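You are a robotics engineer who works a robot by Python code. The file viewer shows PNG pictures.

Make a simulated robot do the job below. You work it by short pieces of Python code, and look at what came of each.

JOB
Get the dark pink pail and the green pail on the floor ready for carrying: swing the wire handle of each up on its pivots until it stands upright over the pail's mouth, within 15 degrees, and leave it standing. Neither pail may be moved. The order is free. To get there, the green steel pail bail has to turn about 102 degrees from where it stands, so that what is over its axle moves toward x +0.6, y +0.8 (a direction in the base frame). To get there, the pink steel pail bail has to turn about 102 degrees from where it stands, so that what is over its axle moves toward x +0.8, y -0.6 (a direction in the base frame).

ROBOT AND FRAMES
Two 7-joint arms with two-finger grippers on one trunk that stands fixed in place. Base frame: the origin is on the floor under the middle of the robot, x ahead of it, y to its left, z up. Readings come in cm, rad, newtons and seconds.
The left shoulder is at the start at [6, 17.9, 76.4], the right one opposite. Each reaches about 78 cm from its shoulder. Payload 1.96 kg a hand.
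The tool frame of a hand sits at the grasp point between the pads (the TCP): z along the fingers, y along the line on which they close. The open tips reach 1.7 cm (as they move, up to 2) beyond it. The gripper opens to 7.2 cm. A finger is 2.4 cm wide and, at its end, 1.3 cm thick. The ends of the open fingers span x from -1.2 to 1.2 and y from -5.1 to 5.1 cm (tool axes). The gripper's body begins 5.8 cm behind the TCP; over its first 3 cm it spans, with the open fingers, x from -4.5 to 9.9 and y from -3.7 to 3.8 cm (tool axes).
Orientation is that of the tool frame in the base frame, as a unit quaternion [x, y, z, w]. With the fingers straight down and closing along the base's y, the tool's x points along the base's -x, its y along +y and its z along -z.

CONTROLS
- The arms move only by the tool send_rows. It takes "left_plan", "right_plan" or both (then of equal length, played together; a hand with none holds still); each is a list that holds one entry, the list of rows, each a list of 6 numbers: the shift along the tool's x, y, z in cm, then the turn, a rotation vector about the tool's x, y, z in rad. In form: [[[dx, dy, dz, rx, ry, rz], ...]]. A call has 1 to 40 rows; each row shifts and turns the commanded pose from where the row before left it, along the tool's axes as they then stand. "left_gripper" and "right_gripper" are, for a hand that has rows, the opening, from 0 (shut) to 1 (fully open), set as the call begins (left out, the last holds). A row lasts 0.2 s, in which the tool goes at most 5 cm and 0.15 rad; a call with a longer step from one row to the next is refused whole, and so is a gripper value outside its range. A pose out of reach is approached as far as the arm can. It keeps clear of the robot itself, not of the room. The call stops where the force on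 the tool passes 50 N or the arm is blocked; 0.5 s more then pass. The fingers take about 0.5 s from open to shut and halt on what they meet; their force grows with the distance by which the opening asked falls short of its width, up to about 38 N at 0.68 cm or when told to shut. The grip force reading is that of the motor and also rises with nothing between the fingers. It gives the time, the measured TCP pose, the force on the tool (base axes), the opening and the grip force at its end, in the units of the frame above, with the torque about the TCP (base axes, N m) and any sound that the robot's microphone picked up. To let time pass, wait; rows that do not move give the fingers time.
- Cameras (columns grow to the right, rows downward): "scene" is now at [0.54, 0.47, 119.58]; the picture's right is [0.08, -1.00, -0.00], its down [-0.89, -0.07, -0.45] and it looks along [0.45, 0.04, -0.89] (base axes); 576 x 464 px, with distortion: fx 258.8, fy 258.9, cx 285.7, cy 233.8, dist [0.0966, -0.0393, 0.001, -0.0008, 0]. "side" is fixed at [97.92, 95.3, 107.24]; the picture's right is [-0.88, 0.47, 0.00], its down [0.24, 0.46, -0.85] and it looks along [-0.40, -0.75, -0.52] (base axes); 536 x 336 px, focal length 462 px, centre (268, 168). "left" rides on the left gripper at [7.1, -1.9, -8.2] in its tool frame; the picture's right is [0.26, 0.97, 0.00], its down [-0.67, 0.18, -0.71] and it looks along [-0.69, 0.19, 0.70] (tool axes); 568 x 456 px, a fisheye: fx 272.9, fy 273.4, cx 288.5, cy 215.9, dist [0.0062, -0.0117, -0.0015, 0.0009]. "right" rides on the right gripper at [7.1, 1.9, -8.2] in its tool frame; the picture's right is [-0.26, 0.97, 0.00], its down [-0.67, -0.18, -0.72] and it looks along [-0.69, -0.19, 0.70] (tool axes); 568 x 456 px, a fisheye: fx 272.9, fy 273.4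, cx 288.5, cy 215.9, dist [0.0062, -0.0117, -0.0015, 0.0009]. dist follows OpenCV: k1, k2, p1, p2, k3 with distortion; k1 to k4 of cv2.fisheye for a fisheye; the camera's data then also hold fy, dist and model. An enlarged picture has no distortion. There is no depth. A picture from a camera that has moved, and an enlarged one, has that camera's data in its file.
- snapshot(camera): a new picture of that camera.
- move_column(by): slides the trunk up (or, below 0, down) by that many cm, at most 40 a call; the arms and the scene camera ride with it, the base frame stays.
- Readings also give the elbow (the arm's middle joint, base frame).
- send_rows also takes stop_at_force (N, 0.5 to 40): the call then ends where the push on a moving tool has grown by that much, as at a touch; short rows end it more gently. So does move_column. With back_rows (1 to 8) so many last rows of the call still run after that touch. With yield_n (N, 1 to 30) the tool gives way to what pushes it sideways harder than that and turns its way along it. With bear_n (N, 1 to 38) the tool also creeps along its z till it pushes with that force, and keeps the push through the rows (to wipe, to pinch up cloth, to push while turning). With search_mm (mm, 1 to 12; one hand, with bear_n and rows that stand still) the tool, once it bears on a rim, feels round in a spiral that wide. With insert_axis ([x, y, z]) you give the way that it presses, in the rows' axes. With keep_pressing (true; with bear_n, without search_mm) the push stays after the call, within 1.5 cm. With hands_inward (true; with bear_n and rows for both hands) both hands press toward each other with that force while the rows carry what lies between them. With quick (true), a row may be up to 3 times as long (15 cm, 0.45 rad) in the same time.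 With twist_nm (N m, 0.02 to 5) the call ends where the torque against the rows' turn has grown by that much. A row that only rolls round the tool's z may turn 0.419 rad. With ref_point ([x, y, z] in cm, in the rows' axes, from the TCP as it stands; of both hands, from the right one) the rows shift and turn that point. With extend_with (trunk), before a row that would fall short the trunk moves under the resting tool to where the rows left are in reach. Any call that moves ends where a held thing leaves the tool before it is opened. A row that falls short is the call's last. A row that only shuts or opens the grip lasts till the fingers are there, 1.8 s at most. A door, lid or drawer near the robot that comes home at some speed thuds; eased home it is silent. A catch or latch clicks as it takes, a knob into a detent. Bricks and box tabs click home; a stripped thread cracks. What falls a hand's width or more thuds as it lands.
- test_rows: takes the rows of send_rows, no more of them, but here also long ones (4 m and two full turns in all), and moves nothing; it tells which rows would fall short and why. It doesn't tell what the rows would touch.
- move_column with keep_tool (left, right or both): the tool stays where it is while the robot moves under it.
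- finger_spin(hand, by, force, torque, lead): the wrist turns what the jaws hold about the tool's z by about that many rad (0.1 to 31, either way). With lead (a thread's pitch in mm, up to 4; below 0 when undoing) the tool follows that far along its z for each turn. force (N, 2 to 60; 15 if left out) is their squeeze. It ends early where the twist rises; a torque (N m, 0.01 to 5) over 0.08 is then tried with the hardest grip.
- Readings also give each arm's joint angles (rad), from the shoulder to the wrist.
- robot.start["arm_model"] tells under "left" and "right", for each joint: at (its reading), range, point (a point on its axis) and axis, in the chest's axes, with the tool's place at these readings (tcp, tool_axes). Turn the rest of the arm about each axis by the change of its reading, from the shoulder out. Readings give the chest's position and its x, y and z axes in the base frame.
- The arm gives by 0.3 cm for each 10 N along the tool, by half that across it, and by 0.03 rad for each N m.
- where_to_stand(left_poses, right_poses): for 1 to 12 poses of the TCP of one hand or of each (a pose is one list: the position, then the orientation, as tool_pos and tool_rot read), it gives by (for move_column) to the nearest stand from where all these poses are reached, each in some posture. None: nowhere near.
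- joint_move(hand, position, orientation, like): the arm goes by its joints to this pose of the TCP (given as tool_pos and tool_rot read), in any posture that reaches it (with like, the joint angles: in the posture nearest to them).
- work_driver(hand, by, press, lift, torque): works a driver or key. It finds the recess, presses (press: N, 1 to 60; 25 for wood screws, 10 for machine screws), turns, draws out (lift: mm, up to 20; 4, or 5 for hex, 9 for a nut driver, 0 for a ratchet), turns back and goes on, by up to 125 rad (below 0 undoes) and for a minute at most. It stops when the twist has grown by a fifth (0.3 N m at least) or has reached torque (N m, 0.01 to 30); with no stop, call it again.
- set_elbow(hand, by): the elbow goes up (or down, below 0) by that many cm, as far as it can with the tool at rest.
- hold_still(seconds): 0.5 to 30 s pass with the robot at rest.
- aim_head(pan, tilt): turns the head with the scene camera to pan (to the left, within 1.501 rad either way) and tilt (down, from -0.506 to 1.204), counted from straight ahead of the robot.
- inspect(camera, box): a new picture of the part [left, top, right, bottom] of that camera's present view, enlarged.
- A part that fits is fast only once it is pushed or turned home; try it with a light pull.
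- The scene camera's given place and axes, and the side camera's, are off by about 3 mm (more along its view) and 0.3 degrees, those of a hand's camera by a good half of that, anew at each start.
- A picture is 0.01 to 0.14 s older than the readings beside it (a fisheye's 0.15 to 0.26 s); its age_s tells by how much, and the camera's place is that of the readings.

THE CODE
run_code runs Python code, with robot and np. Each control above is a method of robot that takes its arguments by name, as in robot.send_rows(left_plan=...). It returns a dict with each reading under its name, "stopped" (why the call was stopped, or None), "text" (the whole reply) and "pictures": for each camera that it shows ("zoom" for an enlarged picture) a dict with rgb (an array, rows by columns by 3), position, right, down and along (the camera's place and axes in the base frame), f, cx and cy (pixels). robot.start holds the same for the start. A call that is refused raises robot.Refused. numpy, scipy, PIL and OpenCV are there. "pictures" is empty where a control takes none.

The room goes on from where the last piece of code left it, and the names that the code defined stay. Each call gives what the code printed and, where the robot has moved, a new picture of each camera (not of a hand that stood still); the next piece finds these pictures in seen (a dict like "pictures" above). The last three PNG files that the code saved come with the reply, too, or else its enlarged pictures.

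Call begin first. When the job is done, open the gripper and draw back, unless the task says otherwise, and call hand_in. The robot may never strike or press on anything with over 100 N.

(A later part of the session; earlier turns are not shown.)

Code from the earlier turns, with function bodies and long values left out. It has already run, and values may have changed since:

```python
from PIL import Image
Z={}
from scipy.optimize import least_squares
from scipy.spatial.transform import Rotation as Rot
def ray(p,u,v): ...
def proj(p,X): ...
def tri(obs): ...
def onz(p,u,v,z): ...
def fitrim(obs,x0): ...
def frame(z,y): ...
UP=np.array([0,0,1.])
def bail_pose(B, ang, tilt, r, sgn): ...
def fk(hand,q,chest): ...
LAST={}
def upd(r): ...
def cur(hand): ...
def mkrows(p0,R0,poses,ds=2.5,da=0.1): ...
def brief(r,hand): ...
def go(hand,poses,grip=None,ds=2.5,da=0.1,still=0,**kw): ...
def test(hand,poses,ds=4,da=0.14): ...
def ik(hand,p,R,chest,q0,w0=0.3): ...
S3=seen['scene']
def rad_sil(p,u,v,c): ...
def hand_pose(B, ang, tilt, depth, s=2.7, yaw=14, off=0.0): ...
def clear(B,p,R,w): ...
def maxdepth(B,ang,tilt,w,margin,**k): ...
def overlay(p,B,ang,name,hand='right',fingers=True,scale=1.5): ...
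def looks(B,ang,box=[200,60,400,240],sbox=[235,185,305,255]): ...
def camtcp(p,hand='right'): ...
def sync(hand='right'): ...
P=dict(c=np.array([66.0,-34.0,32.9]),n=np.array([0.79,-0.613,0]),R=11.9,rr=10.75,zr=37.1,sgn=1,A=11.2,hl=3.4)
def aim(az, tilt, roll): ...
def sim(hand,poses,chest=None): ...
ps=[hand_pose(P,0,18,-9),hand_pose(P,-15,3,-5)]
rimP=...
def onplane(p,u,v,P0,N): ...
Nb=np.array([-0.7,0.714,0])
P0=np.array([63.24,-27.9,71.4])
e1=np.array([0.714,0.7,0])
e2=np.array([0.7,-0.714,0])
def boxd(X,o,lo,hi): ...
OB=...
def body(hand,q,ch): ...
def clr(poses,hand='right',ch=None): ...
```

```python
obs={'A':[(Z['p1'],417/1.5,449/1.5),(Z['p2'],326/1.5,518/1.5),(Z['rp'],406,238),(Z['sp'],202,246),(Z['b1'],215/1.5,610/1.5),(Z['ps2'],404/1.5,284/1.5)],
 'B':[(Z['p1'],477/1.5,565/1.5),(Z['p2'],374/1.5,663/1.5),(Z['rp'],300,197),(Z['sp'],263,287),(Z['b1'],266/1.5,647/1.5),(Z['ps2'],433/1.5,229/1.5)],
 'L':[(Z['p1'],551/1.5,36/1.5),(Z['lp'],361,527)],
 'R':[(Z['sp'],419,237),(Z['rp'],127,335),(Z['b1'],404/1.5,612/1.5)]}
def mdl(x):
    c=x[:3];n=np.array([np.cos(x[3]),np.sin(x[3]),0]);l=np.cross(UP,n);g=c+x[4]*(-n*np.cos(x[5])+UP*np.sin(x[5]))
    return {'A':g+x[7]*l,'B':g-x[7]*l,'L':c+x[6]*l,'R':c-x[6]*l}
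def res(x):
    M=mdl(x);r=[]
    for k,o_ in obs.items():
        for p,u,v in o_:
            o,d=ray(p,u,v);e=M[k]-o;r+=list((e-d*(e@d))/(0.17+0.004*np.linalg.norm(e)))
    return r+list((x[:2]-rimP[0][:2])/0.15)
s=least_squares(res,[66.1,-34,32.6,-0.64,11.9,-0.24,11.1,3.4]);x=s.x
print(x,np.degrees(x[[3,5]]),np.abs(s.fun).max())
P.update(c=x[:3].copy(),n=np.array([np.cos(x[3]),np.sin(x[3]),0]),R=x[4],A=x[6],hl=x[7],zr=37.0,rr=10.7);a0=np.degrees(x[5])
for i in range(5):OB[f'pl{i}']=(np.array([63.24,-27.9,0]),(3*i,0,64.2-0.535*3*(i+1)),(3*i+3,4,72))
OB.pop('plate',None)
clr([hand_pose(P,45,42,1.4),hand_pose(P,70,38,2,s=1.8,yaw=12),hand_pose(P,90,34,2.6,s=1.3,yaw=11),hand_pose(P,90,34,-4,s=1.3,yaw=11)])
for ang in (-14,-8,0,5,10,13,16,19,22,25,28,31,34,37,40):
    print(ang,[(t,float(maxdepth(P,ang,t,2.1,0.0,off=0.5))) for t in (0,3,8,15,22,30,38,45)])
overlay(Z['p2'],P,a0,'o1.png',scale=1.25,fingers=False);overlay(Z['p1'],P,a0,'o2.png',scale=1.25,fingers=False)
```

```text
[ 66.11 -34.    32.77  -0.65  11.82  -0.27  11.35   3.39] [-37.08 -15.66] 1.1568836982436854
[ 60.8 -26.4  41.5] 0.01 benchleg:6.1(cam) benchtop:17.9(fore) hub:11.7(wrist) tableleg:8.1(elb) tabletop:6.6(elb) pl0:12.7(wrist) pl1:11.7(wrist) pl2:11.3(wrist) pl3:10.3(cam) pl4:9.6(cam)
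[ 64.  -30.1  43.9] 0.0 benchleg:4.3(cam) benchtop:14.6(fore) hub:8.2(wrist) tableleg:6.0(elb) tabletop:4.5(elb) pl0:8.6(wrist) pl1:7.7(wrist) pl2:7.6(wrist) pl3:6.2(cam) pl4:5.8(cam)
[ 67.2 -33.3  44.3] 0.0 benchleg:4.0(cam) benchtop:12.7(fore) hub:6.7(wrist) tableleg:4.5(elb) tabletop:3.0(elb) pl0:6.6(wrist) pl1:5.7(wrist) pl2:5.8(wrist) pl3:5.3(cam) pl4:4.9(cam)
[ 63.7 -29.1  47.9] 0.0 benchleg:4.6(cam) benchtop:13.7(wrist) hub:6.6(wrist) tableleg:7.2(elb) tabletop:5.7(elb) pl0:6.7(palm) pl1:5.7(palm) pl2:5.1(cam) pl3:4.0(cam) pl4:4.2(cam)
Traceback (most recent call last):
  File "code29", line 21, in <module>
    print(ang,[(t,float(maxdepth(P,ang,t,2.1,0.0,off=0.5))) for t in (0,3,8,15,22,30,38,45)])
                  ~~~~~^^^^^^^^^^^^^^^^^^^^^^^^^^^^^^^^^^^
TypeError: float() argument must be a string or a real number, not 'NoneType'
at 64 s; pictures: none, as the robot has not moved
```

```python
P['c'][2]=32.55;P['R']=11.8;a0=-14.5
KW=dict(s=2.9,yaw=15)
for ang in (-14,-8,0,5,10,13,16,19,22,25,28,31,34,37,40):
    print(ang,[(t,(lambda v:None if v is None else float(v))(maxdepth(P,ang,t,2.1,0.0,off=0.5,**KW))) for t in (0,3,8,15,22,30,38,45)])
sync()
r=go('right',[hand_pose(P,a0,1,-1.0,**KW)],ds=0.7,still=2,stop_at_force=4)
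print(hand_pose(P,a0,1,-1.0,**KW)[0],sync())
SB=[360,150,440,215]
def looksP(ang,box=[200,60,400,240],sbox=SB):
    a,b=looks(P,ang,box=box,sbox=sbox)
    c=robot.inspect(camera='side',box=[160,115,250,190])['pictures']['zoom'];overlay(c,P,ang,'o3.png',scale=1.4);return a,b,c
p3=looksP(a0)
```

```text
-14 [(0, 1.1), (3, 0.96), (8, 0.72), (15, 0.4), (22, 0.08), (30, -0.32), (38, -0.78), (45, None)]
-8 [(0, 1.32), (3, 1.18), (8, 0.96), (15, 0.64), (22, 0.32), (30, -0.06), (38, -0.5), (45, -0.92)]
0 [(0, 1.44), (3, 1.3), (8, 1.06), (15, 0.76), (22, 0.44), (30, 0.06), (38, -0.36), (45, -0.76)]
5 [(0, 1.4), (3, 1.26), (8, 1.02), (15, 0.7), (22, 0.4), (30, 0.02), (38, -0.4), (45, -0.84)]
10 [(0, 1.26), (3, 1.16), (8, 0.96), (15, 0.64), (22, 0.36), (30, -0.04), (38, -0.42), (45, -0.76)]
13 [(0, 1.14), (3, 1.06), (8, 0.92), (15, 0.68), (22, 0.42), (30, 0.16), (38, -0.16), (45, -0.44)]
16 [(0, 1.0), (3, 1.02), (8, 1.08), (15, 0.86), (22, 0.52), (30, 0.28), (38, 0.08), (45, -0.1)]
19 [(0, 0.82), (3, 0.84), (8, 0.9), (15, 0.98), (22, 1.1), (30, 1.18), (38, 0.7), (45, 0.38)]
22 [(0, 0.6), (3, 0.64), (8, 0.68), (15, 0.78), (22, 0.86), (30, 1.0), (38, 1.16), (45, 1.22)]
25 [(0, 0.38), (3, 0.4), (8, 0.44), (15, 0.52), (22, 0.62), (30, 0.72), (38, 0.86), (45, 1.0)]
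28 [(0, 0.1), (3, 0.18), (8, 0.26), (15, 0.38), (22, 0.52), (30, 0.64), (38, 0.74), (45, 0.8)]
31 [(0, -0.18), (3, -0.1), (8, 0.06), (15, 0.24), (22, 0.42), (30, 0.66), (38, 0.84), (45, 0.94)]
34 [(0, 1.5), (3, 1.5), (8, 1.5), (15, 1.12), (22, 0.86), (30, 0.8), (38, 0.88), (45, 1.12)]
37 [(0, 1.5), (3, 1.5), (8, 1.5), (15, 1.5), (22, 1.5), (30, 1.5), (38, 1.5), (45, 1.5)]
40 [(0, 1.5), (3, 1.5), (8, 1.5), (15, 1.5), (22, 1.5), (30, 1.5), (38, 1.5), (45, 1.5)]
t 66.5 stop None pos [57.1, -22.33, 29.62] rot [0.673, 0.231, 0.226, 0.665] F [-0.9, 0.0, 0.8] T [-0.02, -0.01, 0.01] w 1.96 gf 0.1
   q [-0.332, 1.775, -0.115, 0.979, 1.332, -1.344, 1.225] elbow [30.3, -9.83, 58.0] chest [0.12, 0.1, 66.33]
[ 56.9  -22.43  29.65] [ 57.03 -22.38  29.53]
at 67 s; pictures: scene, right, side, o1.png, o2.png, o3.png
```

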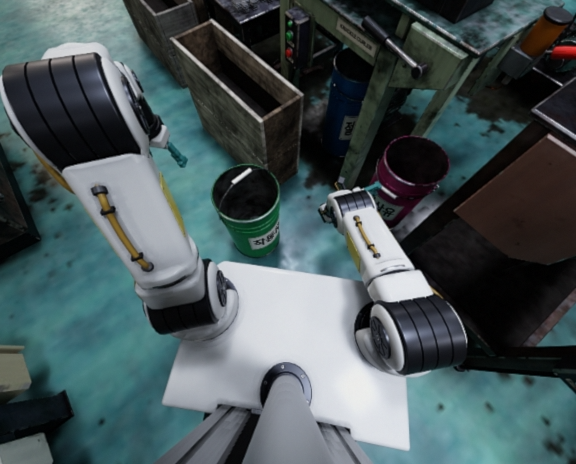

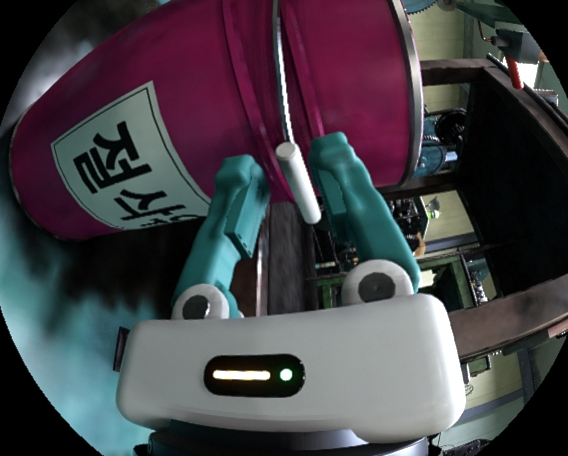

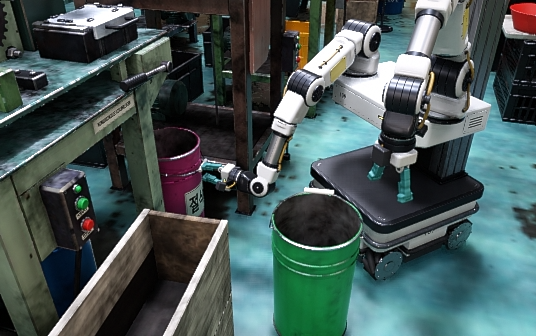

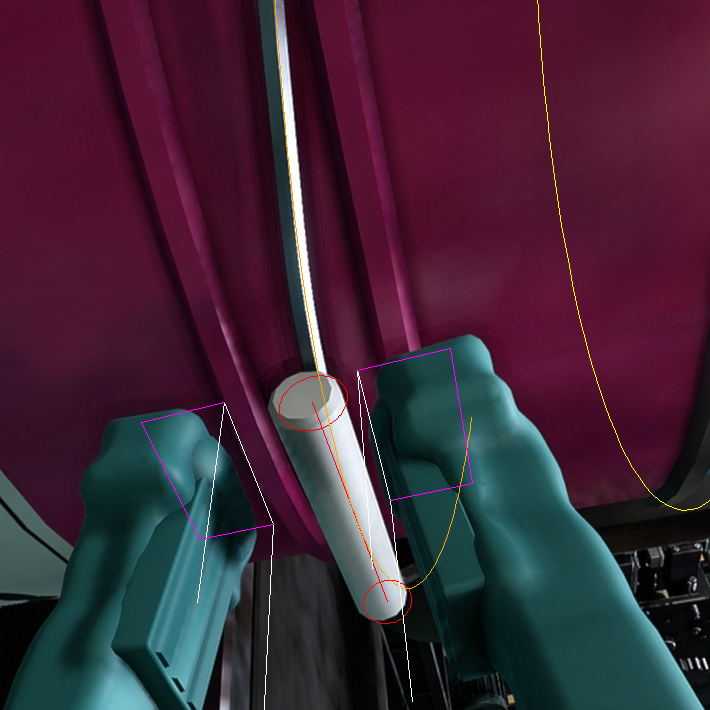

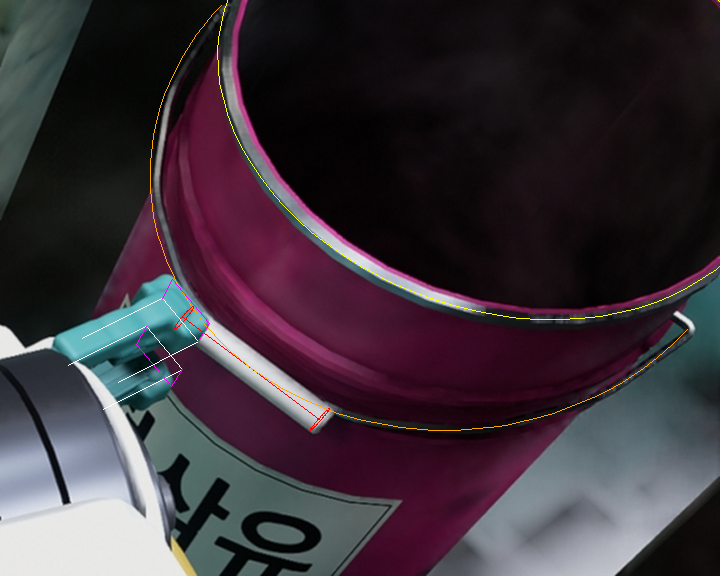

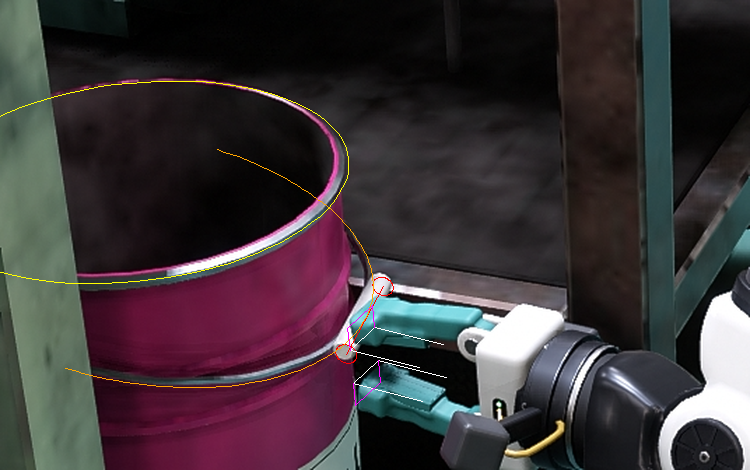

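```python
r=go('right',[hand_pose(P,a0,1,0.7,**KW)],ds=0.2,still=2,stop_at_force=3)
print(hand_pose(P,a0,1,0.7,**KW)[0],sync())
if not r['stopped']:
    a=robot.inspect(camera='right',box=[200,60,400,240])['pictures']['zoom']
    ps=[hand_pose(P,a_,1+2*(a_+14)/19,0.72,off=0.5,**KW) for a_ in np.linspace(-14,5,10)]
    r=go('right',ps,ds=0.6,still=3,stop_at_force=3)
    print(ps[-1][0],sync())
p4=looksP(5)
```

```text
t 69.1 stop None pos [58.12, -23.77, 29.73] rot [0.672, 0.235, 0.229, 0.664] F [0.0, -0.5, -0.6] T [-0.03, 0.03, 0.01] w 1.96 gf 0.1
   q [-0.304, 1.785, -0.134, 0.951, 1.311, -1.312, 1.218] elbow [30.71, -10.51, 57.4] chest [0.12, 0.1, 66.33]
[ 57.94 -23.77  29.62] [ 57.94 -23.6   29.67]
t 71.8 stop None pos [57.88, -23.64, 34.22] rot [0.684, 0.238, 0.217, 0.654] F [-1.1, 0.7, -1.2] T [0.01, 0.02, 0.0] w 1.96 gf 0.6
   q [-0.332, 1.562, -0.147, 1.227, 1.323, -1.281, 1.258] elbow [31.89, -9.44, 63.24] chest [0.08, 0.12, 66.2]
[ 57.71 -23.6   34.14] [ 57.84 -23.76  34.08]
at 72 s; pictures: scene, right, side, o1.png, o2.png, o3.png
```

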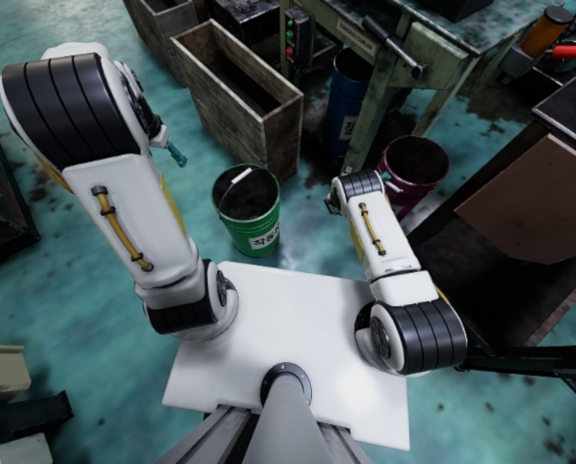

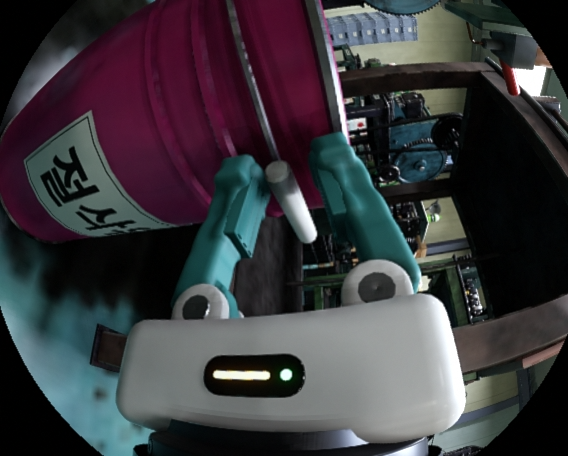

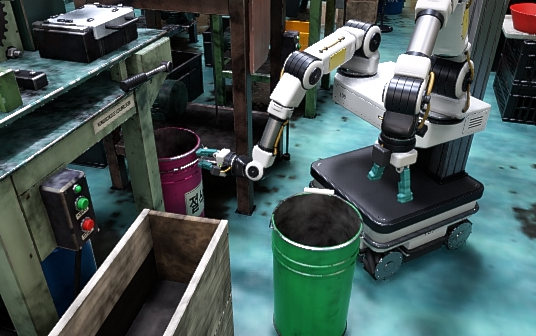

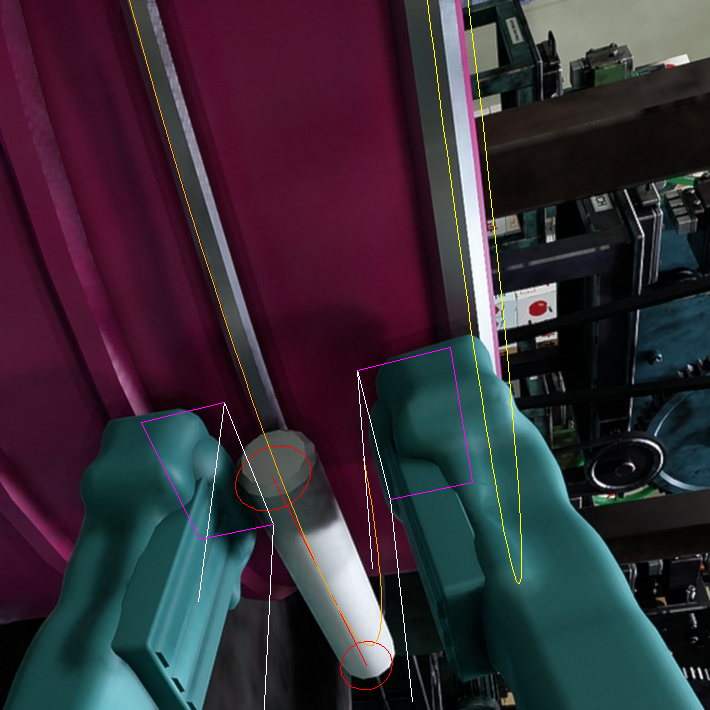

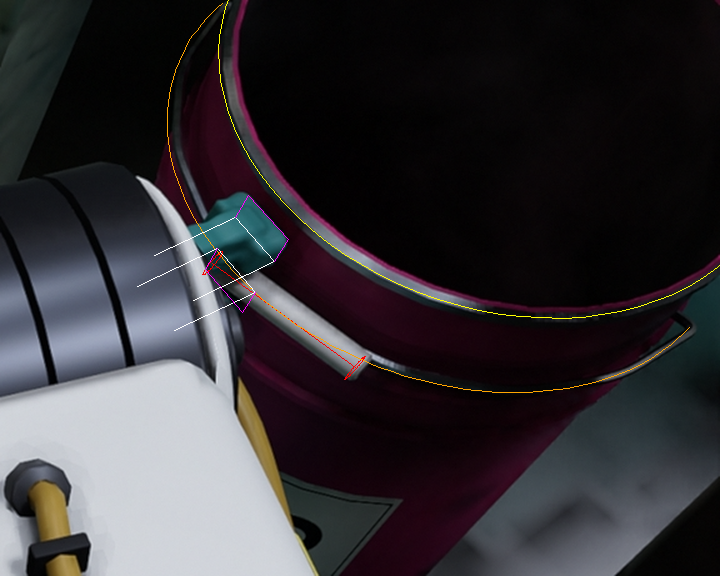

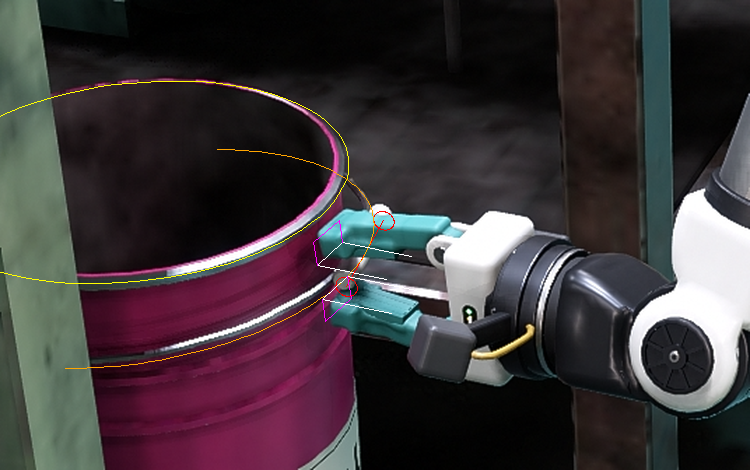

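```python
path=[(7,3,.75),(10,3,.72),(13,5,.68),(15,8,.65),(17,12,.65),(19,18,.68),(21,24,.68)]
ps=[hand_pose(P,a,t,d,off=0.5,**KW) for a,t,d in path]
r=go('right',ps,ds=0.4,da=0.03,still=3,stop_at_force=3)
print(ps[-1][0],sync())
p5=looksP(21)
```

```text
t 76.5 stop None pos [58.57, -24.11, 37.86] rot [0.776, 0.309, 0.144, 0.531] F [0.7, -0.1, -0.4] T [-0.01, 0.04, -0.01] w 1.96 gf 0.0
   q [-0.225, 1.218, -0.061, 1.492, 1.361, -0.97, 1.012] elbow [32.08, -12.38, 72.55] chest [0.08, 0.11, 66.2]
[ 58.51 -24.19  37.75] [ 58.58 -24.07  37.84]
at 76 s; pictures: scene, right, side, o1.png, o2.png, o3.png
```

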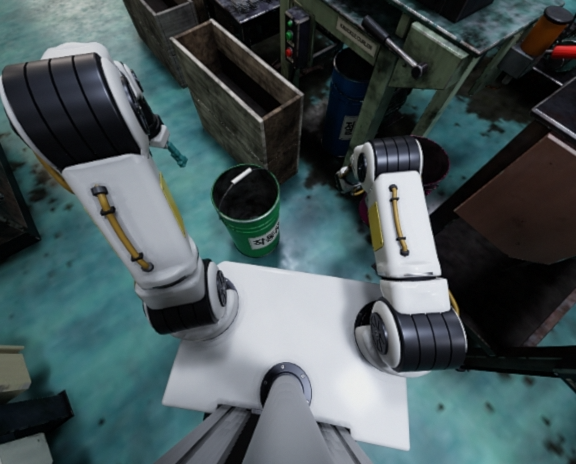

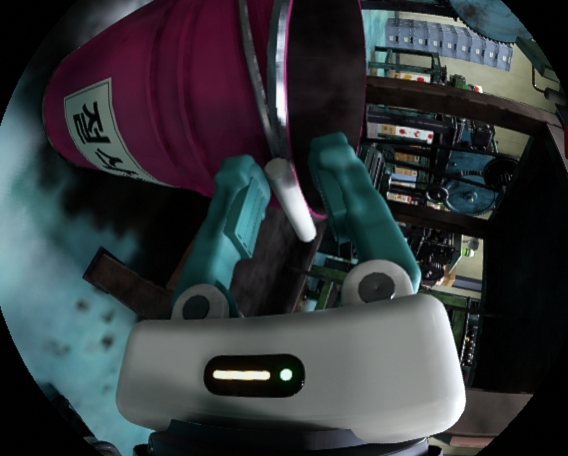

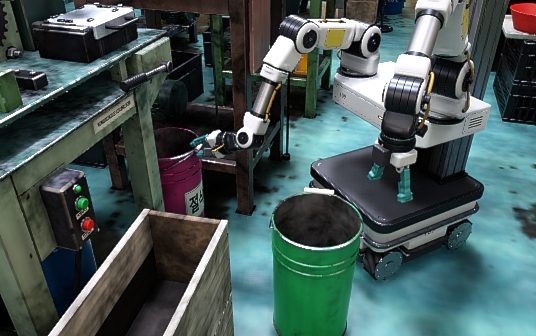

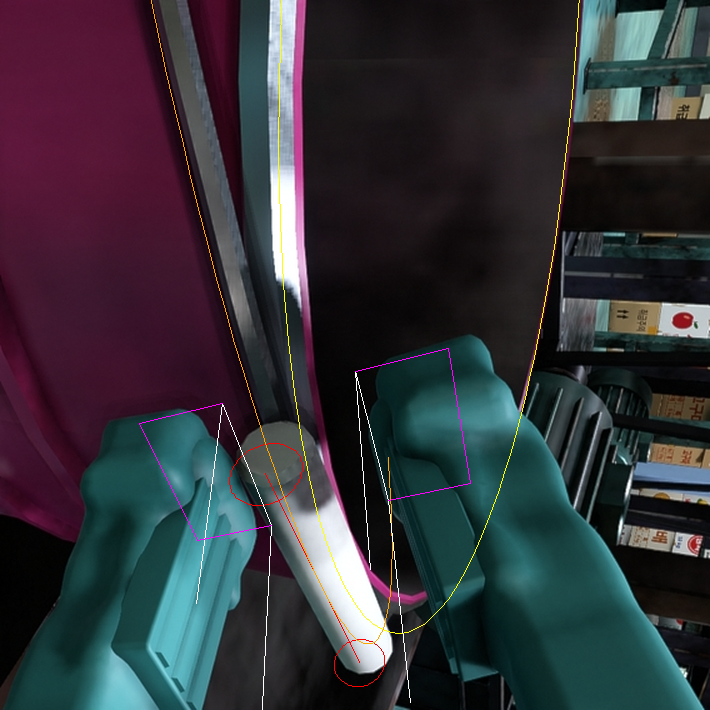

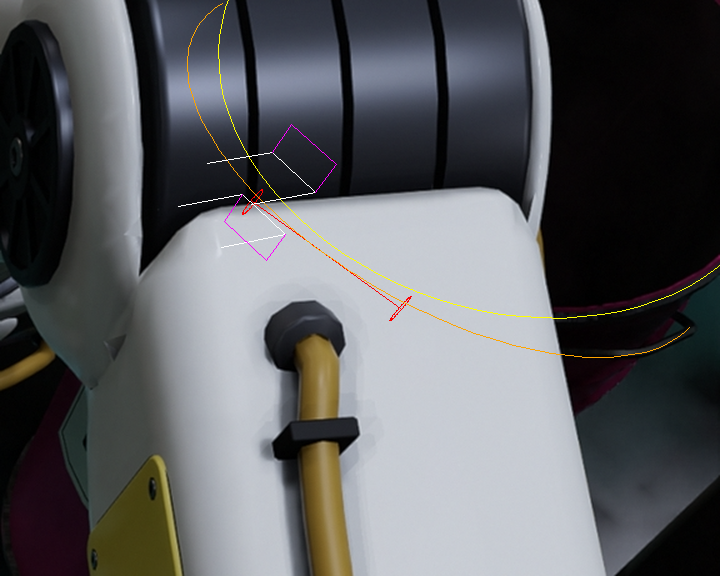

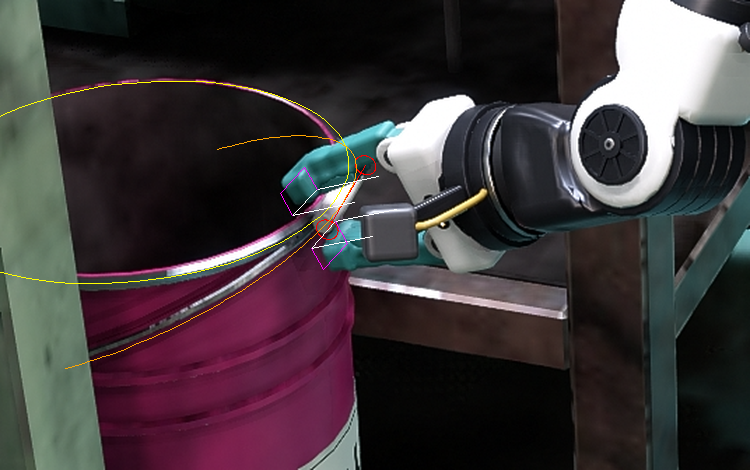

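```python
path=[(23,29,.68),(25,34,.66),(28,39,.62),(31,41,.68),(34,42,.75),(37,42,.95),(40,42,1.25),(45,42,1.5)]
ps=[hand_pose(P,a,t,d,off=0.5,**KW) for a,t,d in path]
r=go('right',ps,ds=0.4,da=0.03,still=3,stop_at_force=3)
print(ps[-1][0],sync())
a=robot.inspect(camera='right',box=[170,30,420,260])['pictures']['zoom'];overlay(a,P,45,'o1.png',scale=1.25)
c=robot.inspect(camera='side',box=[120,50,310,200])['pictures']['zoom'];overlay(c,P,45,'o3.png',scale=1.6)
```

```text
t 81.2 stop None pos [61.49, -26.56, 41.55] rot [0.835, 0.357, 0.072, 0.413] F [1.2, 0.2, -0.2] T [0.0, 0.04, -0.04] w 1.96 gf 0.2
   q [-0.005, 1.073, 0.087, 1.398, 1.667, -0.787, 0.414] elbow [31.48, -17.49, 76.2] chest [0.09, 0.1, 66.2]
[ 61.26 -26.53  41.59] [ 61.24 -26.64  41.47]
at 81 s; pictures: scene, right, side, o1.png, o3.png
```

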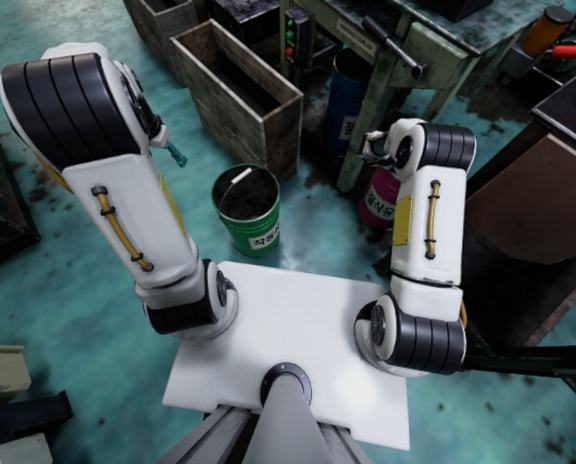

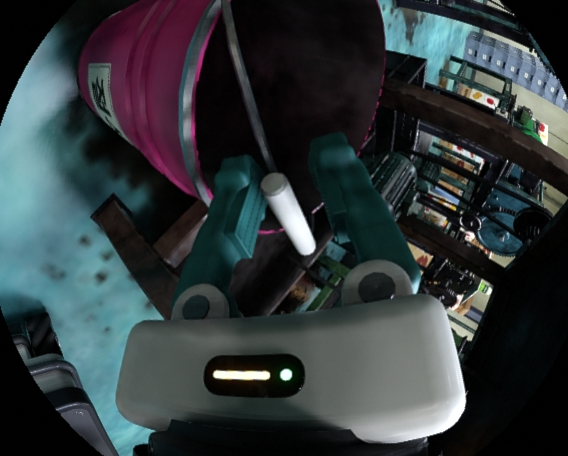

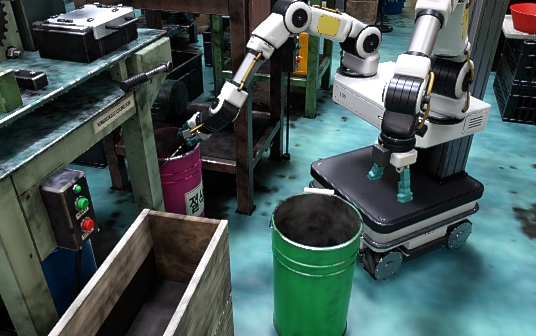

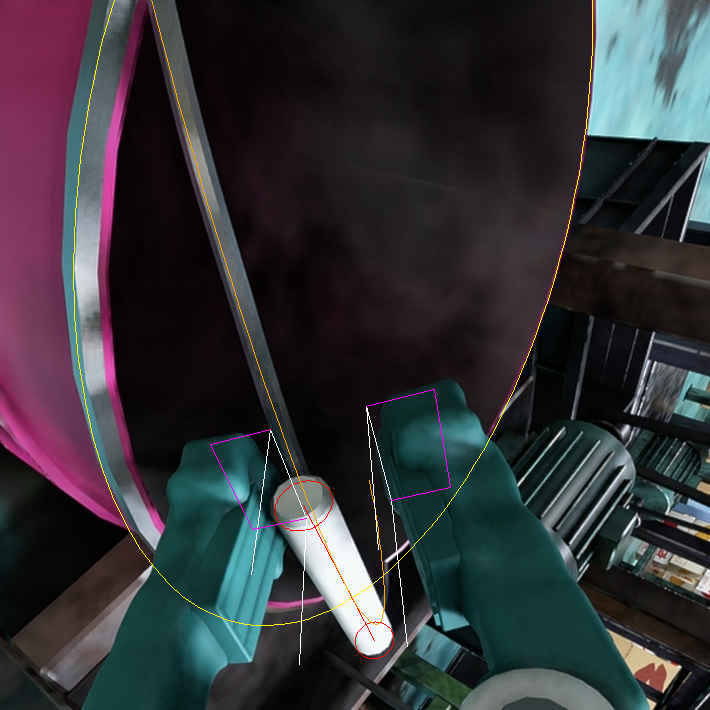

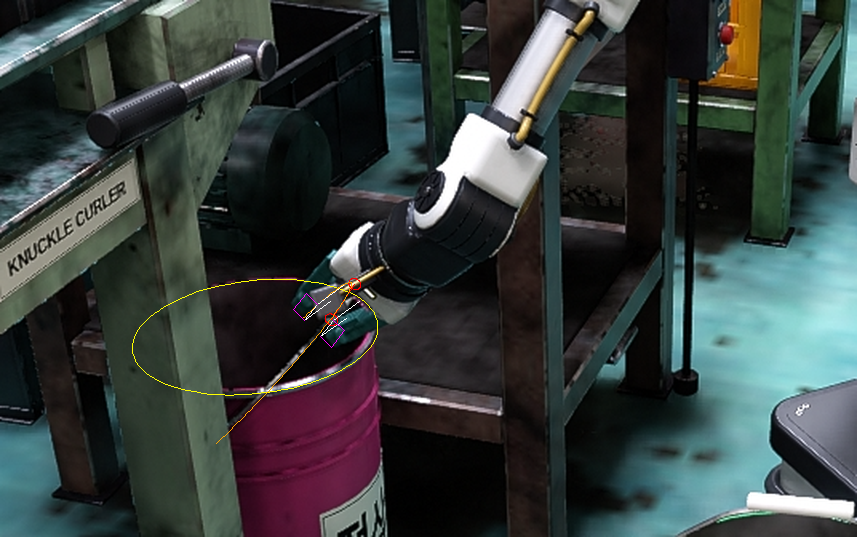

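```python
def late(a,back=0):
    f=(a-45)/45;d=1.5+1.0*f
    return hand_pose(P,a,42-6*f,d-back,off=0.5+0.15*(d-1.5),s=2.9-1.2*f,yaw=15-2*f)
clr([late(70),late(90),late(90,5),late(90,10)])
ps=[late(a) for a in np.linspace(47.5,70,10)]
r=go('right',ps,ds=0.7,da=0.03,still=3,stop_at_force=4)
print(ps[-1][0],sync())
a=robot.inspect(camera='right',box=[170,30,420,260])['pictures']['zoom'];overlay(a,P,70,'o1.png',scale=1.25)
b=robot.inspect(camera='scene',box=[340,50,560,226])['pictures']['zoom'];overlay(b,P,70,'o2.png',scale=1.4)
c=robot.inspect(camera='side',box=[120,50,310,200])['pictures']['zoom'];overlay(c,P,70,'o3.png',scale=1.6)
```

```text
[ 64.6 -30.   44.1] 0.0 benchleg:3.4(cam) benchtop:14.3(fore) hub:7.4(wrist) tableleg:6.4(elb) tabletop:4.9(elb) pl0:8.2(wrist) pl1:7.1(wrist) pl2:6.8(wrist) pl3:5.9(cam) pl4:5.1(cam)
[ 67.7 -33.2  44.6] 0.0 benchleg:3.2(cam) benchtop:12.1(fore) hub:5.4(wrist) tableleg:4.6(elb) tabletop:3.1(elb) pl0:5.8(wrist) pl1:4.7(wrist) pl2:4.5(wrist) pl3:4.9(cam) pl4:4.2(cam)
[ 65.2 -29.9  47.5] 0.0 benchleg:3.0(cam) benchtop:12.6(wrist) hub:5.3(wrist) tableleg:6.7(elb) tabletop:5.2(elb) pl0:5.8(wrist) pl1:4.7(wrist) pl2:4.3(cam) pl3:2.9(cam) pl4:2.6(cam)
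[ 62.8 -26.7  50.3] 0.0 benchleg:4.9(cam) benchtop:12.6(wrist) hub:5.4(wrist) tableleg:8.7(elb) tabletop:7.2(elb) pl0:5.9(palm) pl1:5.0(palm) pl2:5.1(palm) pl3:4.7(cam) pl4:4.9(cam)
t 84.2 stop None pos [64.65, -30.14, 44.17] rot [0.824, 0.353, 0.094, 0.434] F [0.8, 0.0, 0.5] T [-0.02, -0.01, 0.01] w 1.96 gf 0.2
   q [0.051, 1.089, 0.073, 1.281, 1.653, -0.749, 0.333] elbow [31.45, -18.61, 76.21] chest [0.09, 0.1, 66.2]
[ 64.55 -30.04  44.06] [ 64.5  -30.15  44.27]
at 84 s; pictures: scene, right, side, o1.png, o2.png, o3.png
```

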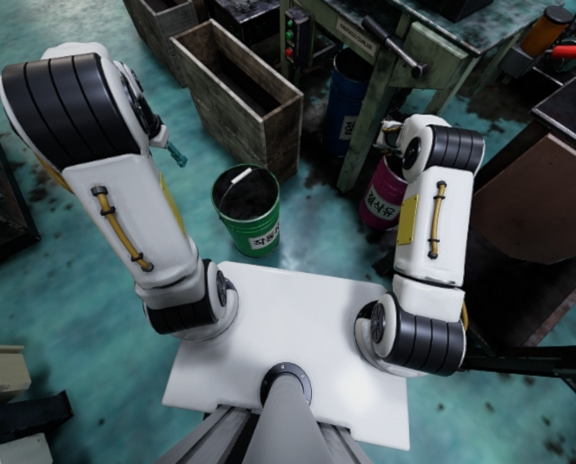

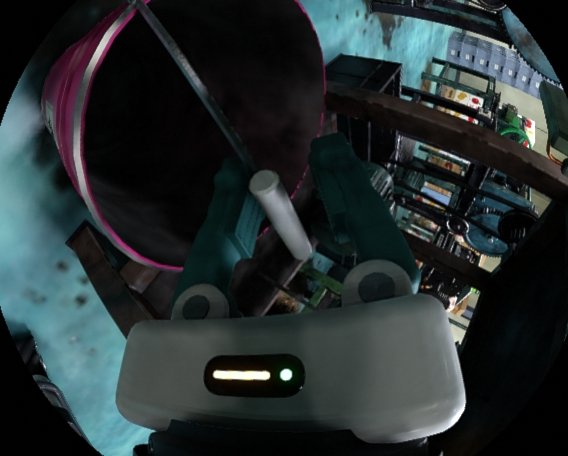

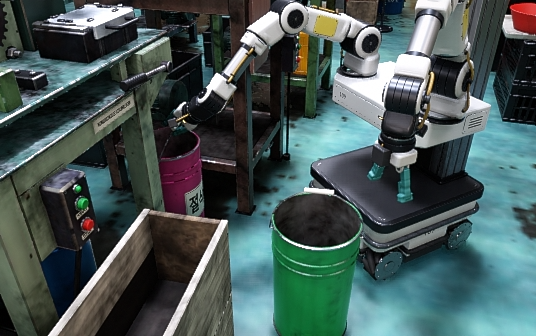

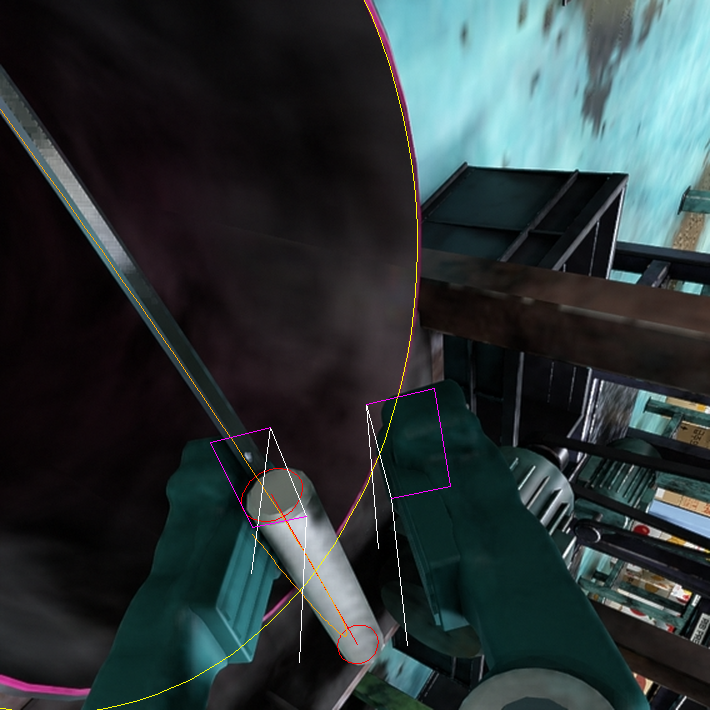

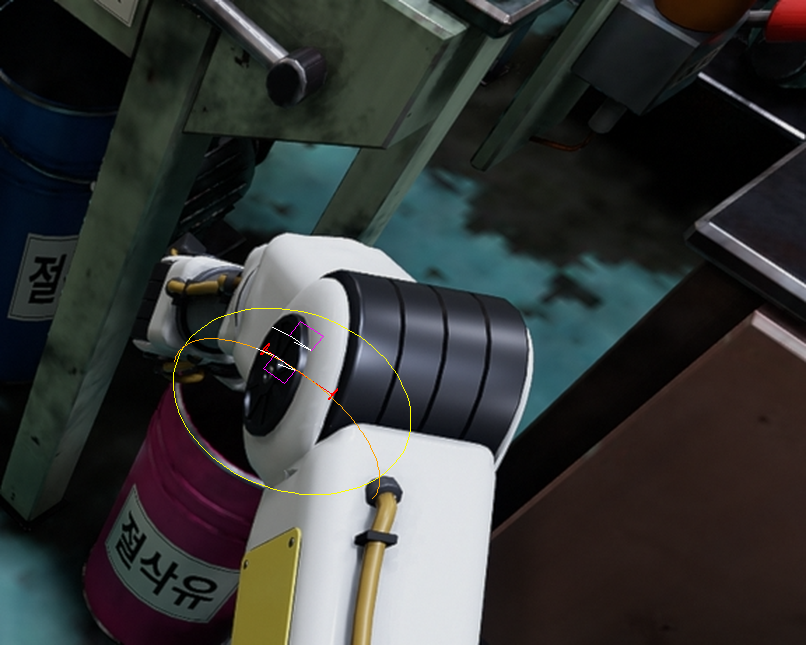

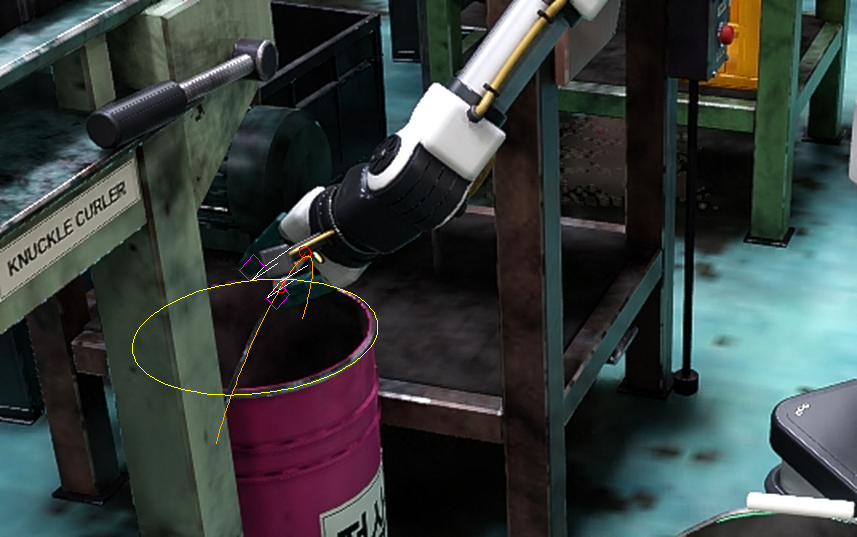

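```python
ps=[late(a) for a in np.linspace(72,89,9)]
r=go('right',ps,ds=0.6,da=0.03,still=3,stop_at_force=4)
print(ps[-1][0],sync())
a=robot.inspect(camera='right',box=[120,20,420,280])['pictures']['zoom'];overlay(a,P,90,'o1.png',scale=1.25)
b=robot.inspect(camera='scene',box=[340,50,560,226])['pictures']['zoom'];overlay(b,P,90,'o2.png',scale=1.4)
c=robot.inspect(camera='side',box=[120,50,310,200])['pictures']['zoom'];overlay(c,P,90,'o3.png',scale=1.6)
```

```text
t 86.8 stop None pos [67.69, -32.81, 44.56] rot [0.816, 0.346, 0.11, 0.45] F [0.4, 0.4, -0.1] T [0.01, 0.02, 0.0] w 1.96 gf 0.1
   q [0.091, 1.19, 0.072, 1.086, 1.656, -0.726, 0.255] elbow [32.12, -19.95, 72.98] chest [0.1, 0.09, 66.2]
[ 67.52 -33.04  44.6 ] [ 67.64 -32.9   44.55]
at 87 s; pictures: scene, right, side, o1.png, o2.png, o3.png
```

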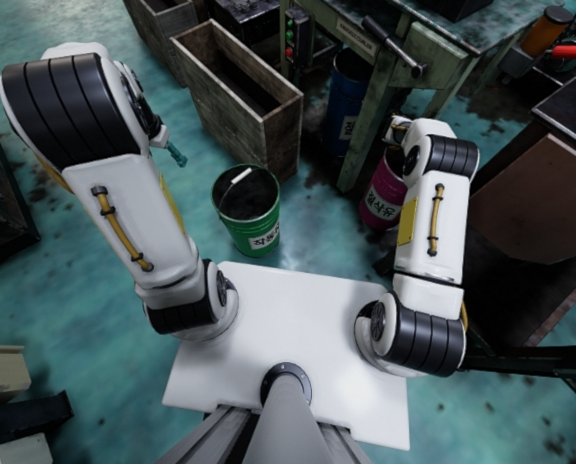

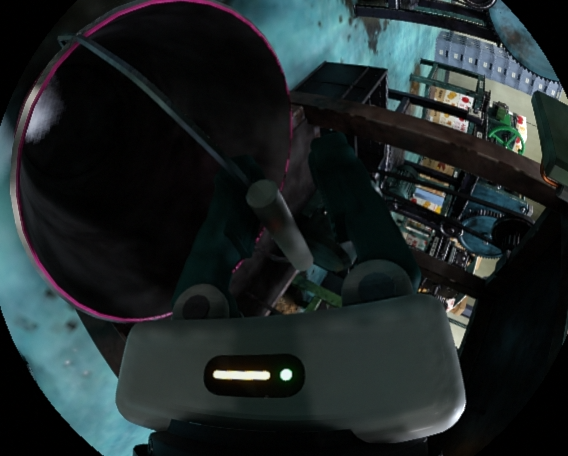

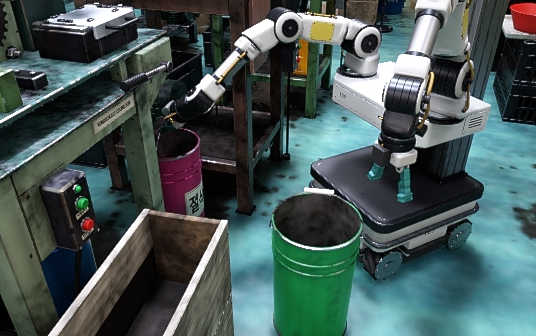

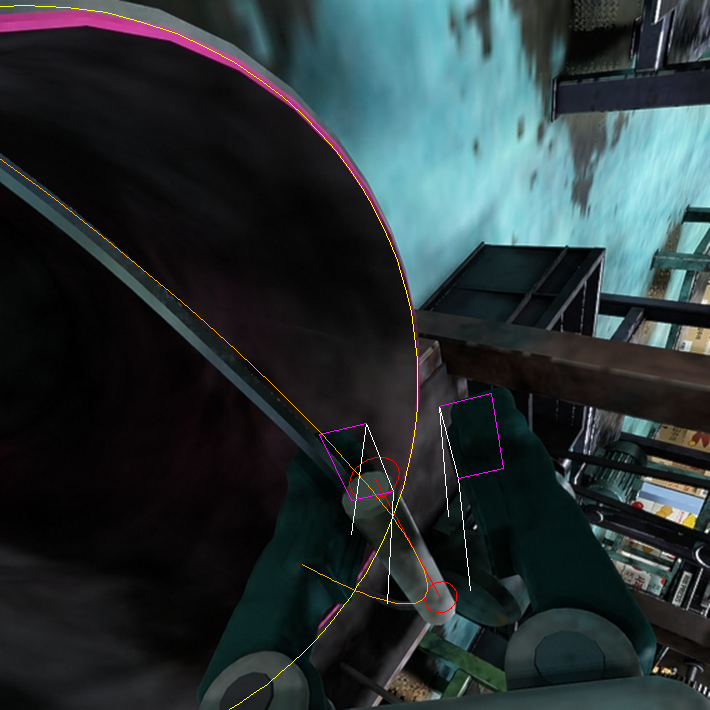

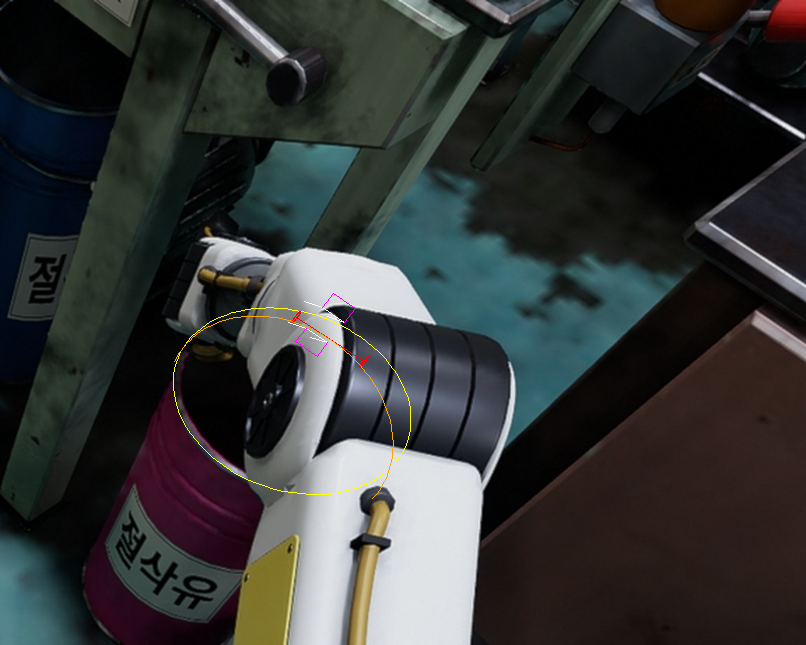

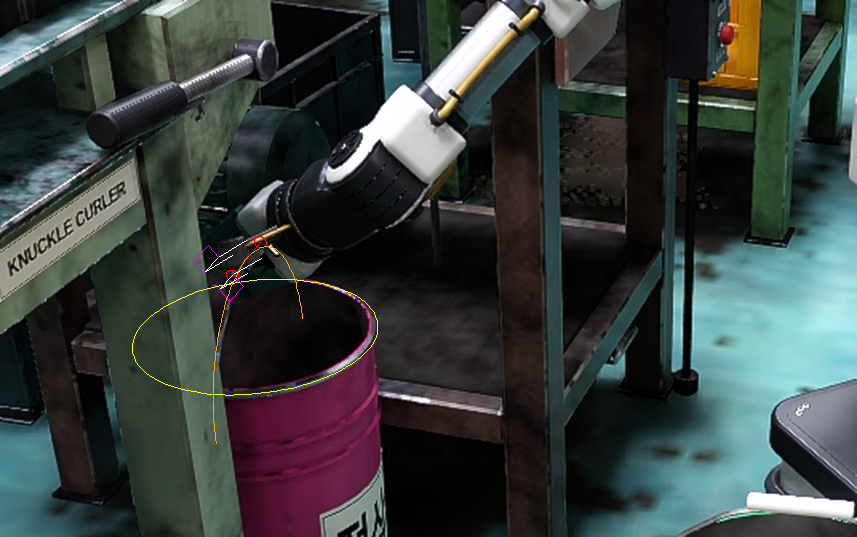

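```python
r=go('right',[],grip=0.58,still=4)
sync();p,R_=cur('right')
p1=p+R_.apply([0,0,-4.5]);p2=p1+np.array([-5,5,1.0]);p3_=p2+np.array([-5,6,1.0])
clr([(p1,R_),(p2,R_),(p3_,R_)])
r=go('right',[(p1,R_)],ds=0.6,still=1,stop_at_force=4)
if not r['stopped']:
    r=go('right',[(p2,R_)],ds=1,still=2,stop_at_force=6)
sync()
pa=robot.inspect(camera='right',box=[60,0,400,260])['pictures']['zoom'];overlay(pa,P,90,'o1.png',scale=1.25,fingers=False)
```

```text
t 88.2 stop None pos [67.78, -32.96, 44.62] rot [0.816, 0.347, 0.109, 0.45] F [-0.5, -0.1, -0.7] T [-0.01, -0.02, 0.01] w 4.19 gf 0.1
   q [0.093, 1.194, 0.073, 1.08, 1.66, -0.728, 0.25] elbow [32.46, -20.21, 73.02] chest [0.1, 0.09, 66.2]
[ 65.6 -30.   47.1] 0.0 benchleg:2.7(cam) benchtop:12.8(wrist) hub:5.3(wrist) tableleg:6.6(elb) tabletop:5.1(elb) pl0:5.9(wrist) pl1:4.8(wrist) pl2:4.5(cam) pl3:3.1(cam) pl4:2.5(cam)
[ 60.6 -25.   48.1] 0.0 benchleg:7.3(cam) benchtop:16.1(wrist) hub:8.7(palm) tableleg:10.0(elb) tabletop:8.6(elb) pl0:9.4(palm) pl1:8.5(palm) pl2:8.4(palm) pl3:8.0(cam) pl4:7.8(cam)
[ 55.6 -19.   49.1] 0.0 benchleg:14.2(cam) benchtop:20.2(palm) hub:13.1(palm) tableleg:13.9(box) tabletop:12.7(elb) pl0:15.3(palm) pl1:14.4(fing) pl2:14.0(fing) pl3:14.3(fing) pl4:15.1(cam)
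t 90.4 stop None pos [65.69, -30.09, 47.14] rot [0.816, 0.347, 0.109, 0.45] F [0.2, -0.2, 0.4] T [0.01, 0.01, 0.0] w 4.19 gf 0.1
   q [0.044, 1.042, 0.073, 1.285, 1.635, -0.763, 0.339] elbow [30.88, -18.55, 76.93] chest [0.09, 0.1, 66.2]
t 94.0 stop None pos [60.27, -24.7, 48.03] rot [0.816, 0.347, 0.109, 0.45] F [0.2, -0.2, 0.1] T [0.0, -0.02, 0.0] w 4.19 gf 0.0
   q [-0.08, 0.874, 0.054, 1.587, 1.6, -0.824, 0.539] elbow [28.83, -15.55, 80.72] chest [0.08, 0.07, 66.43]
at 94 s; pictures: scene, right, side, o1.png
```

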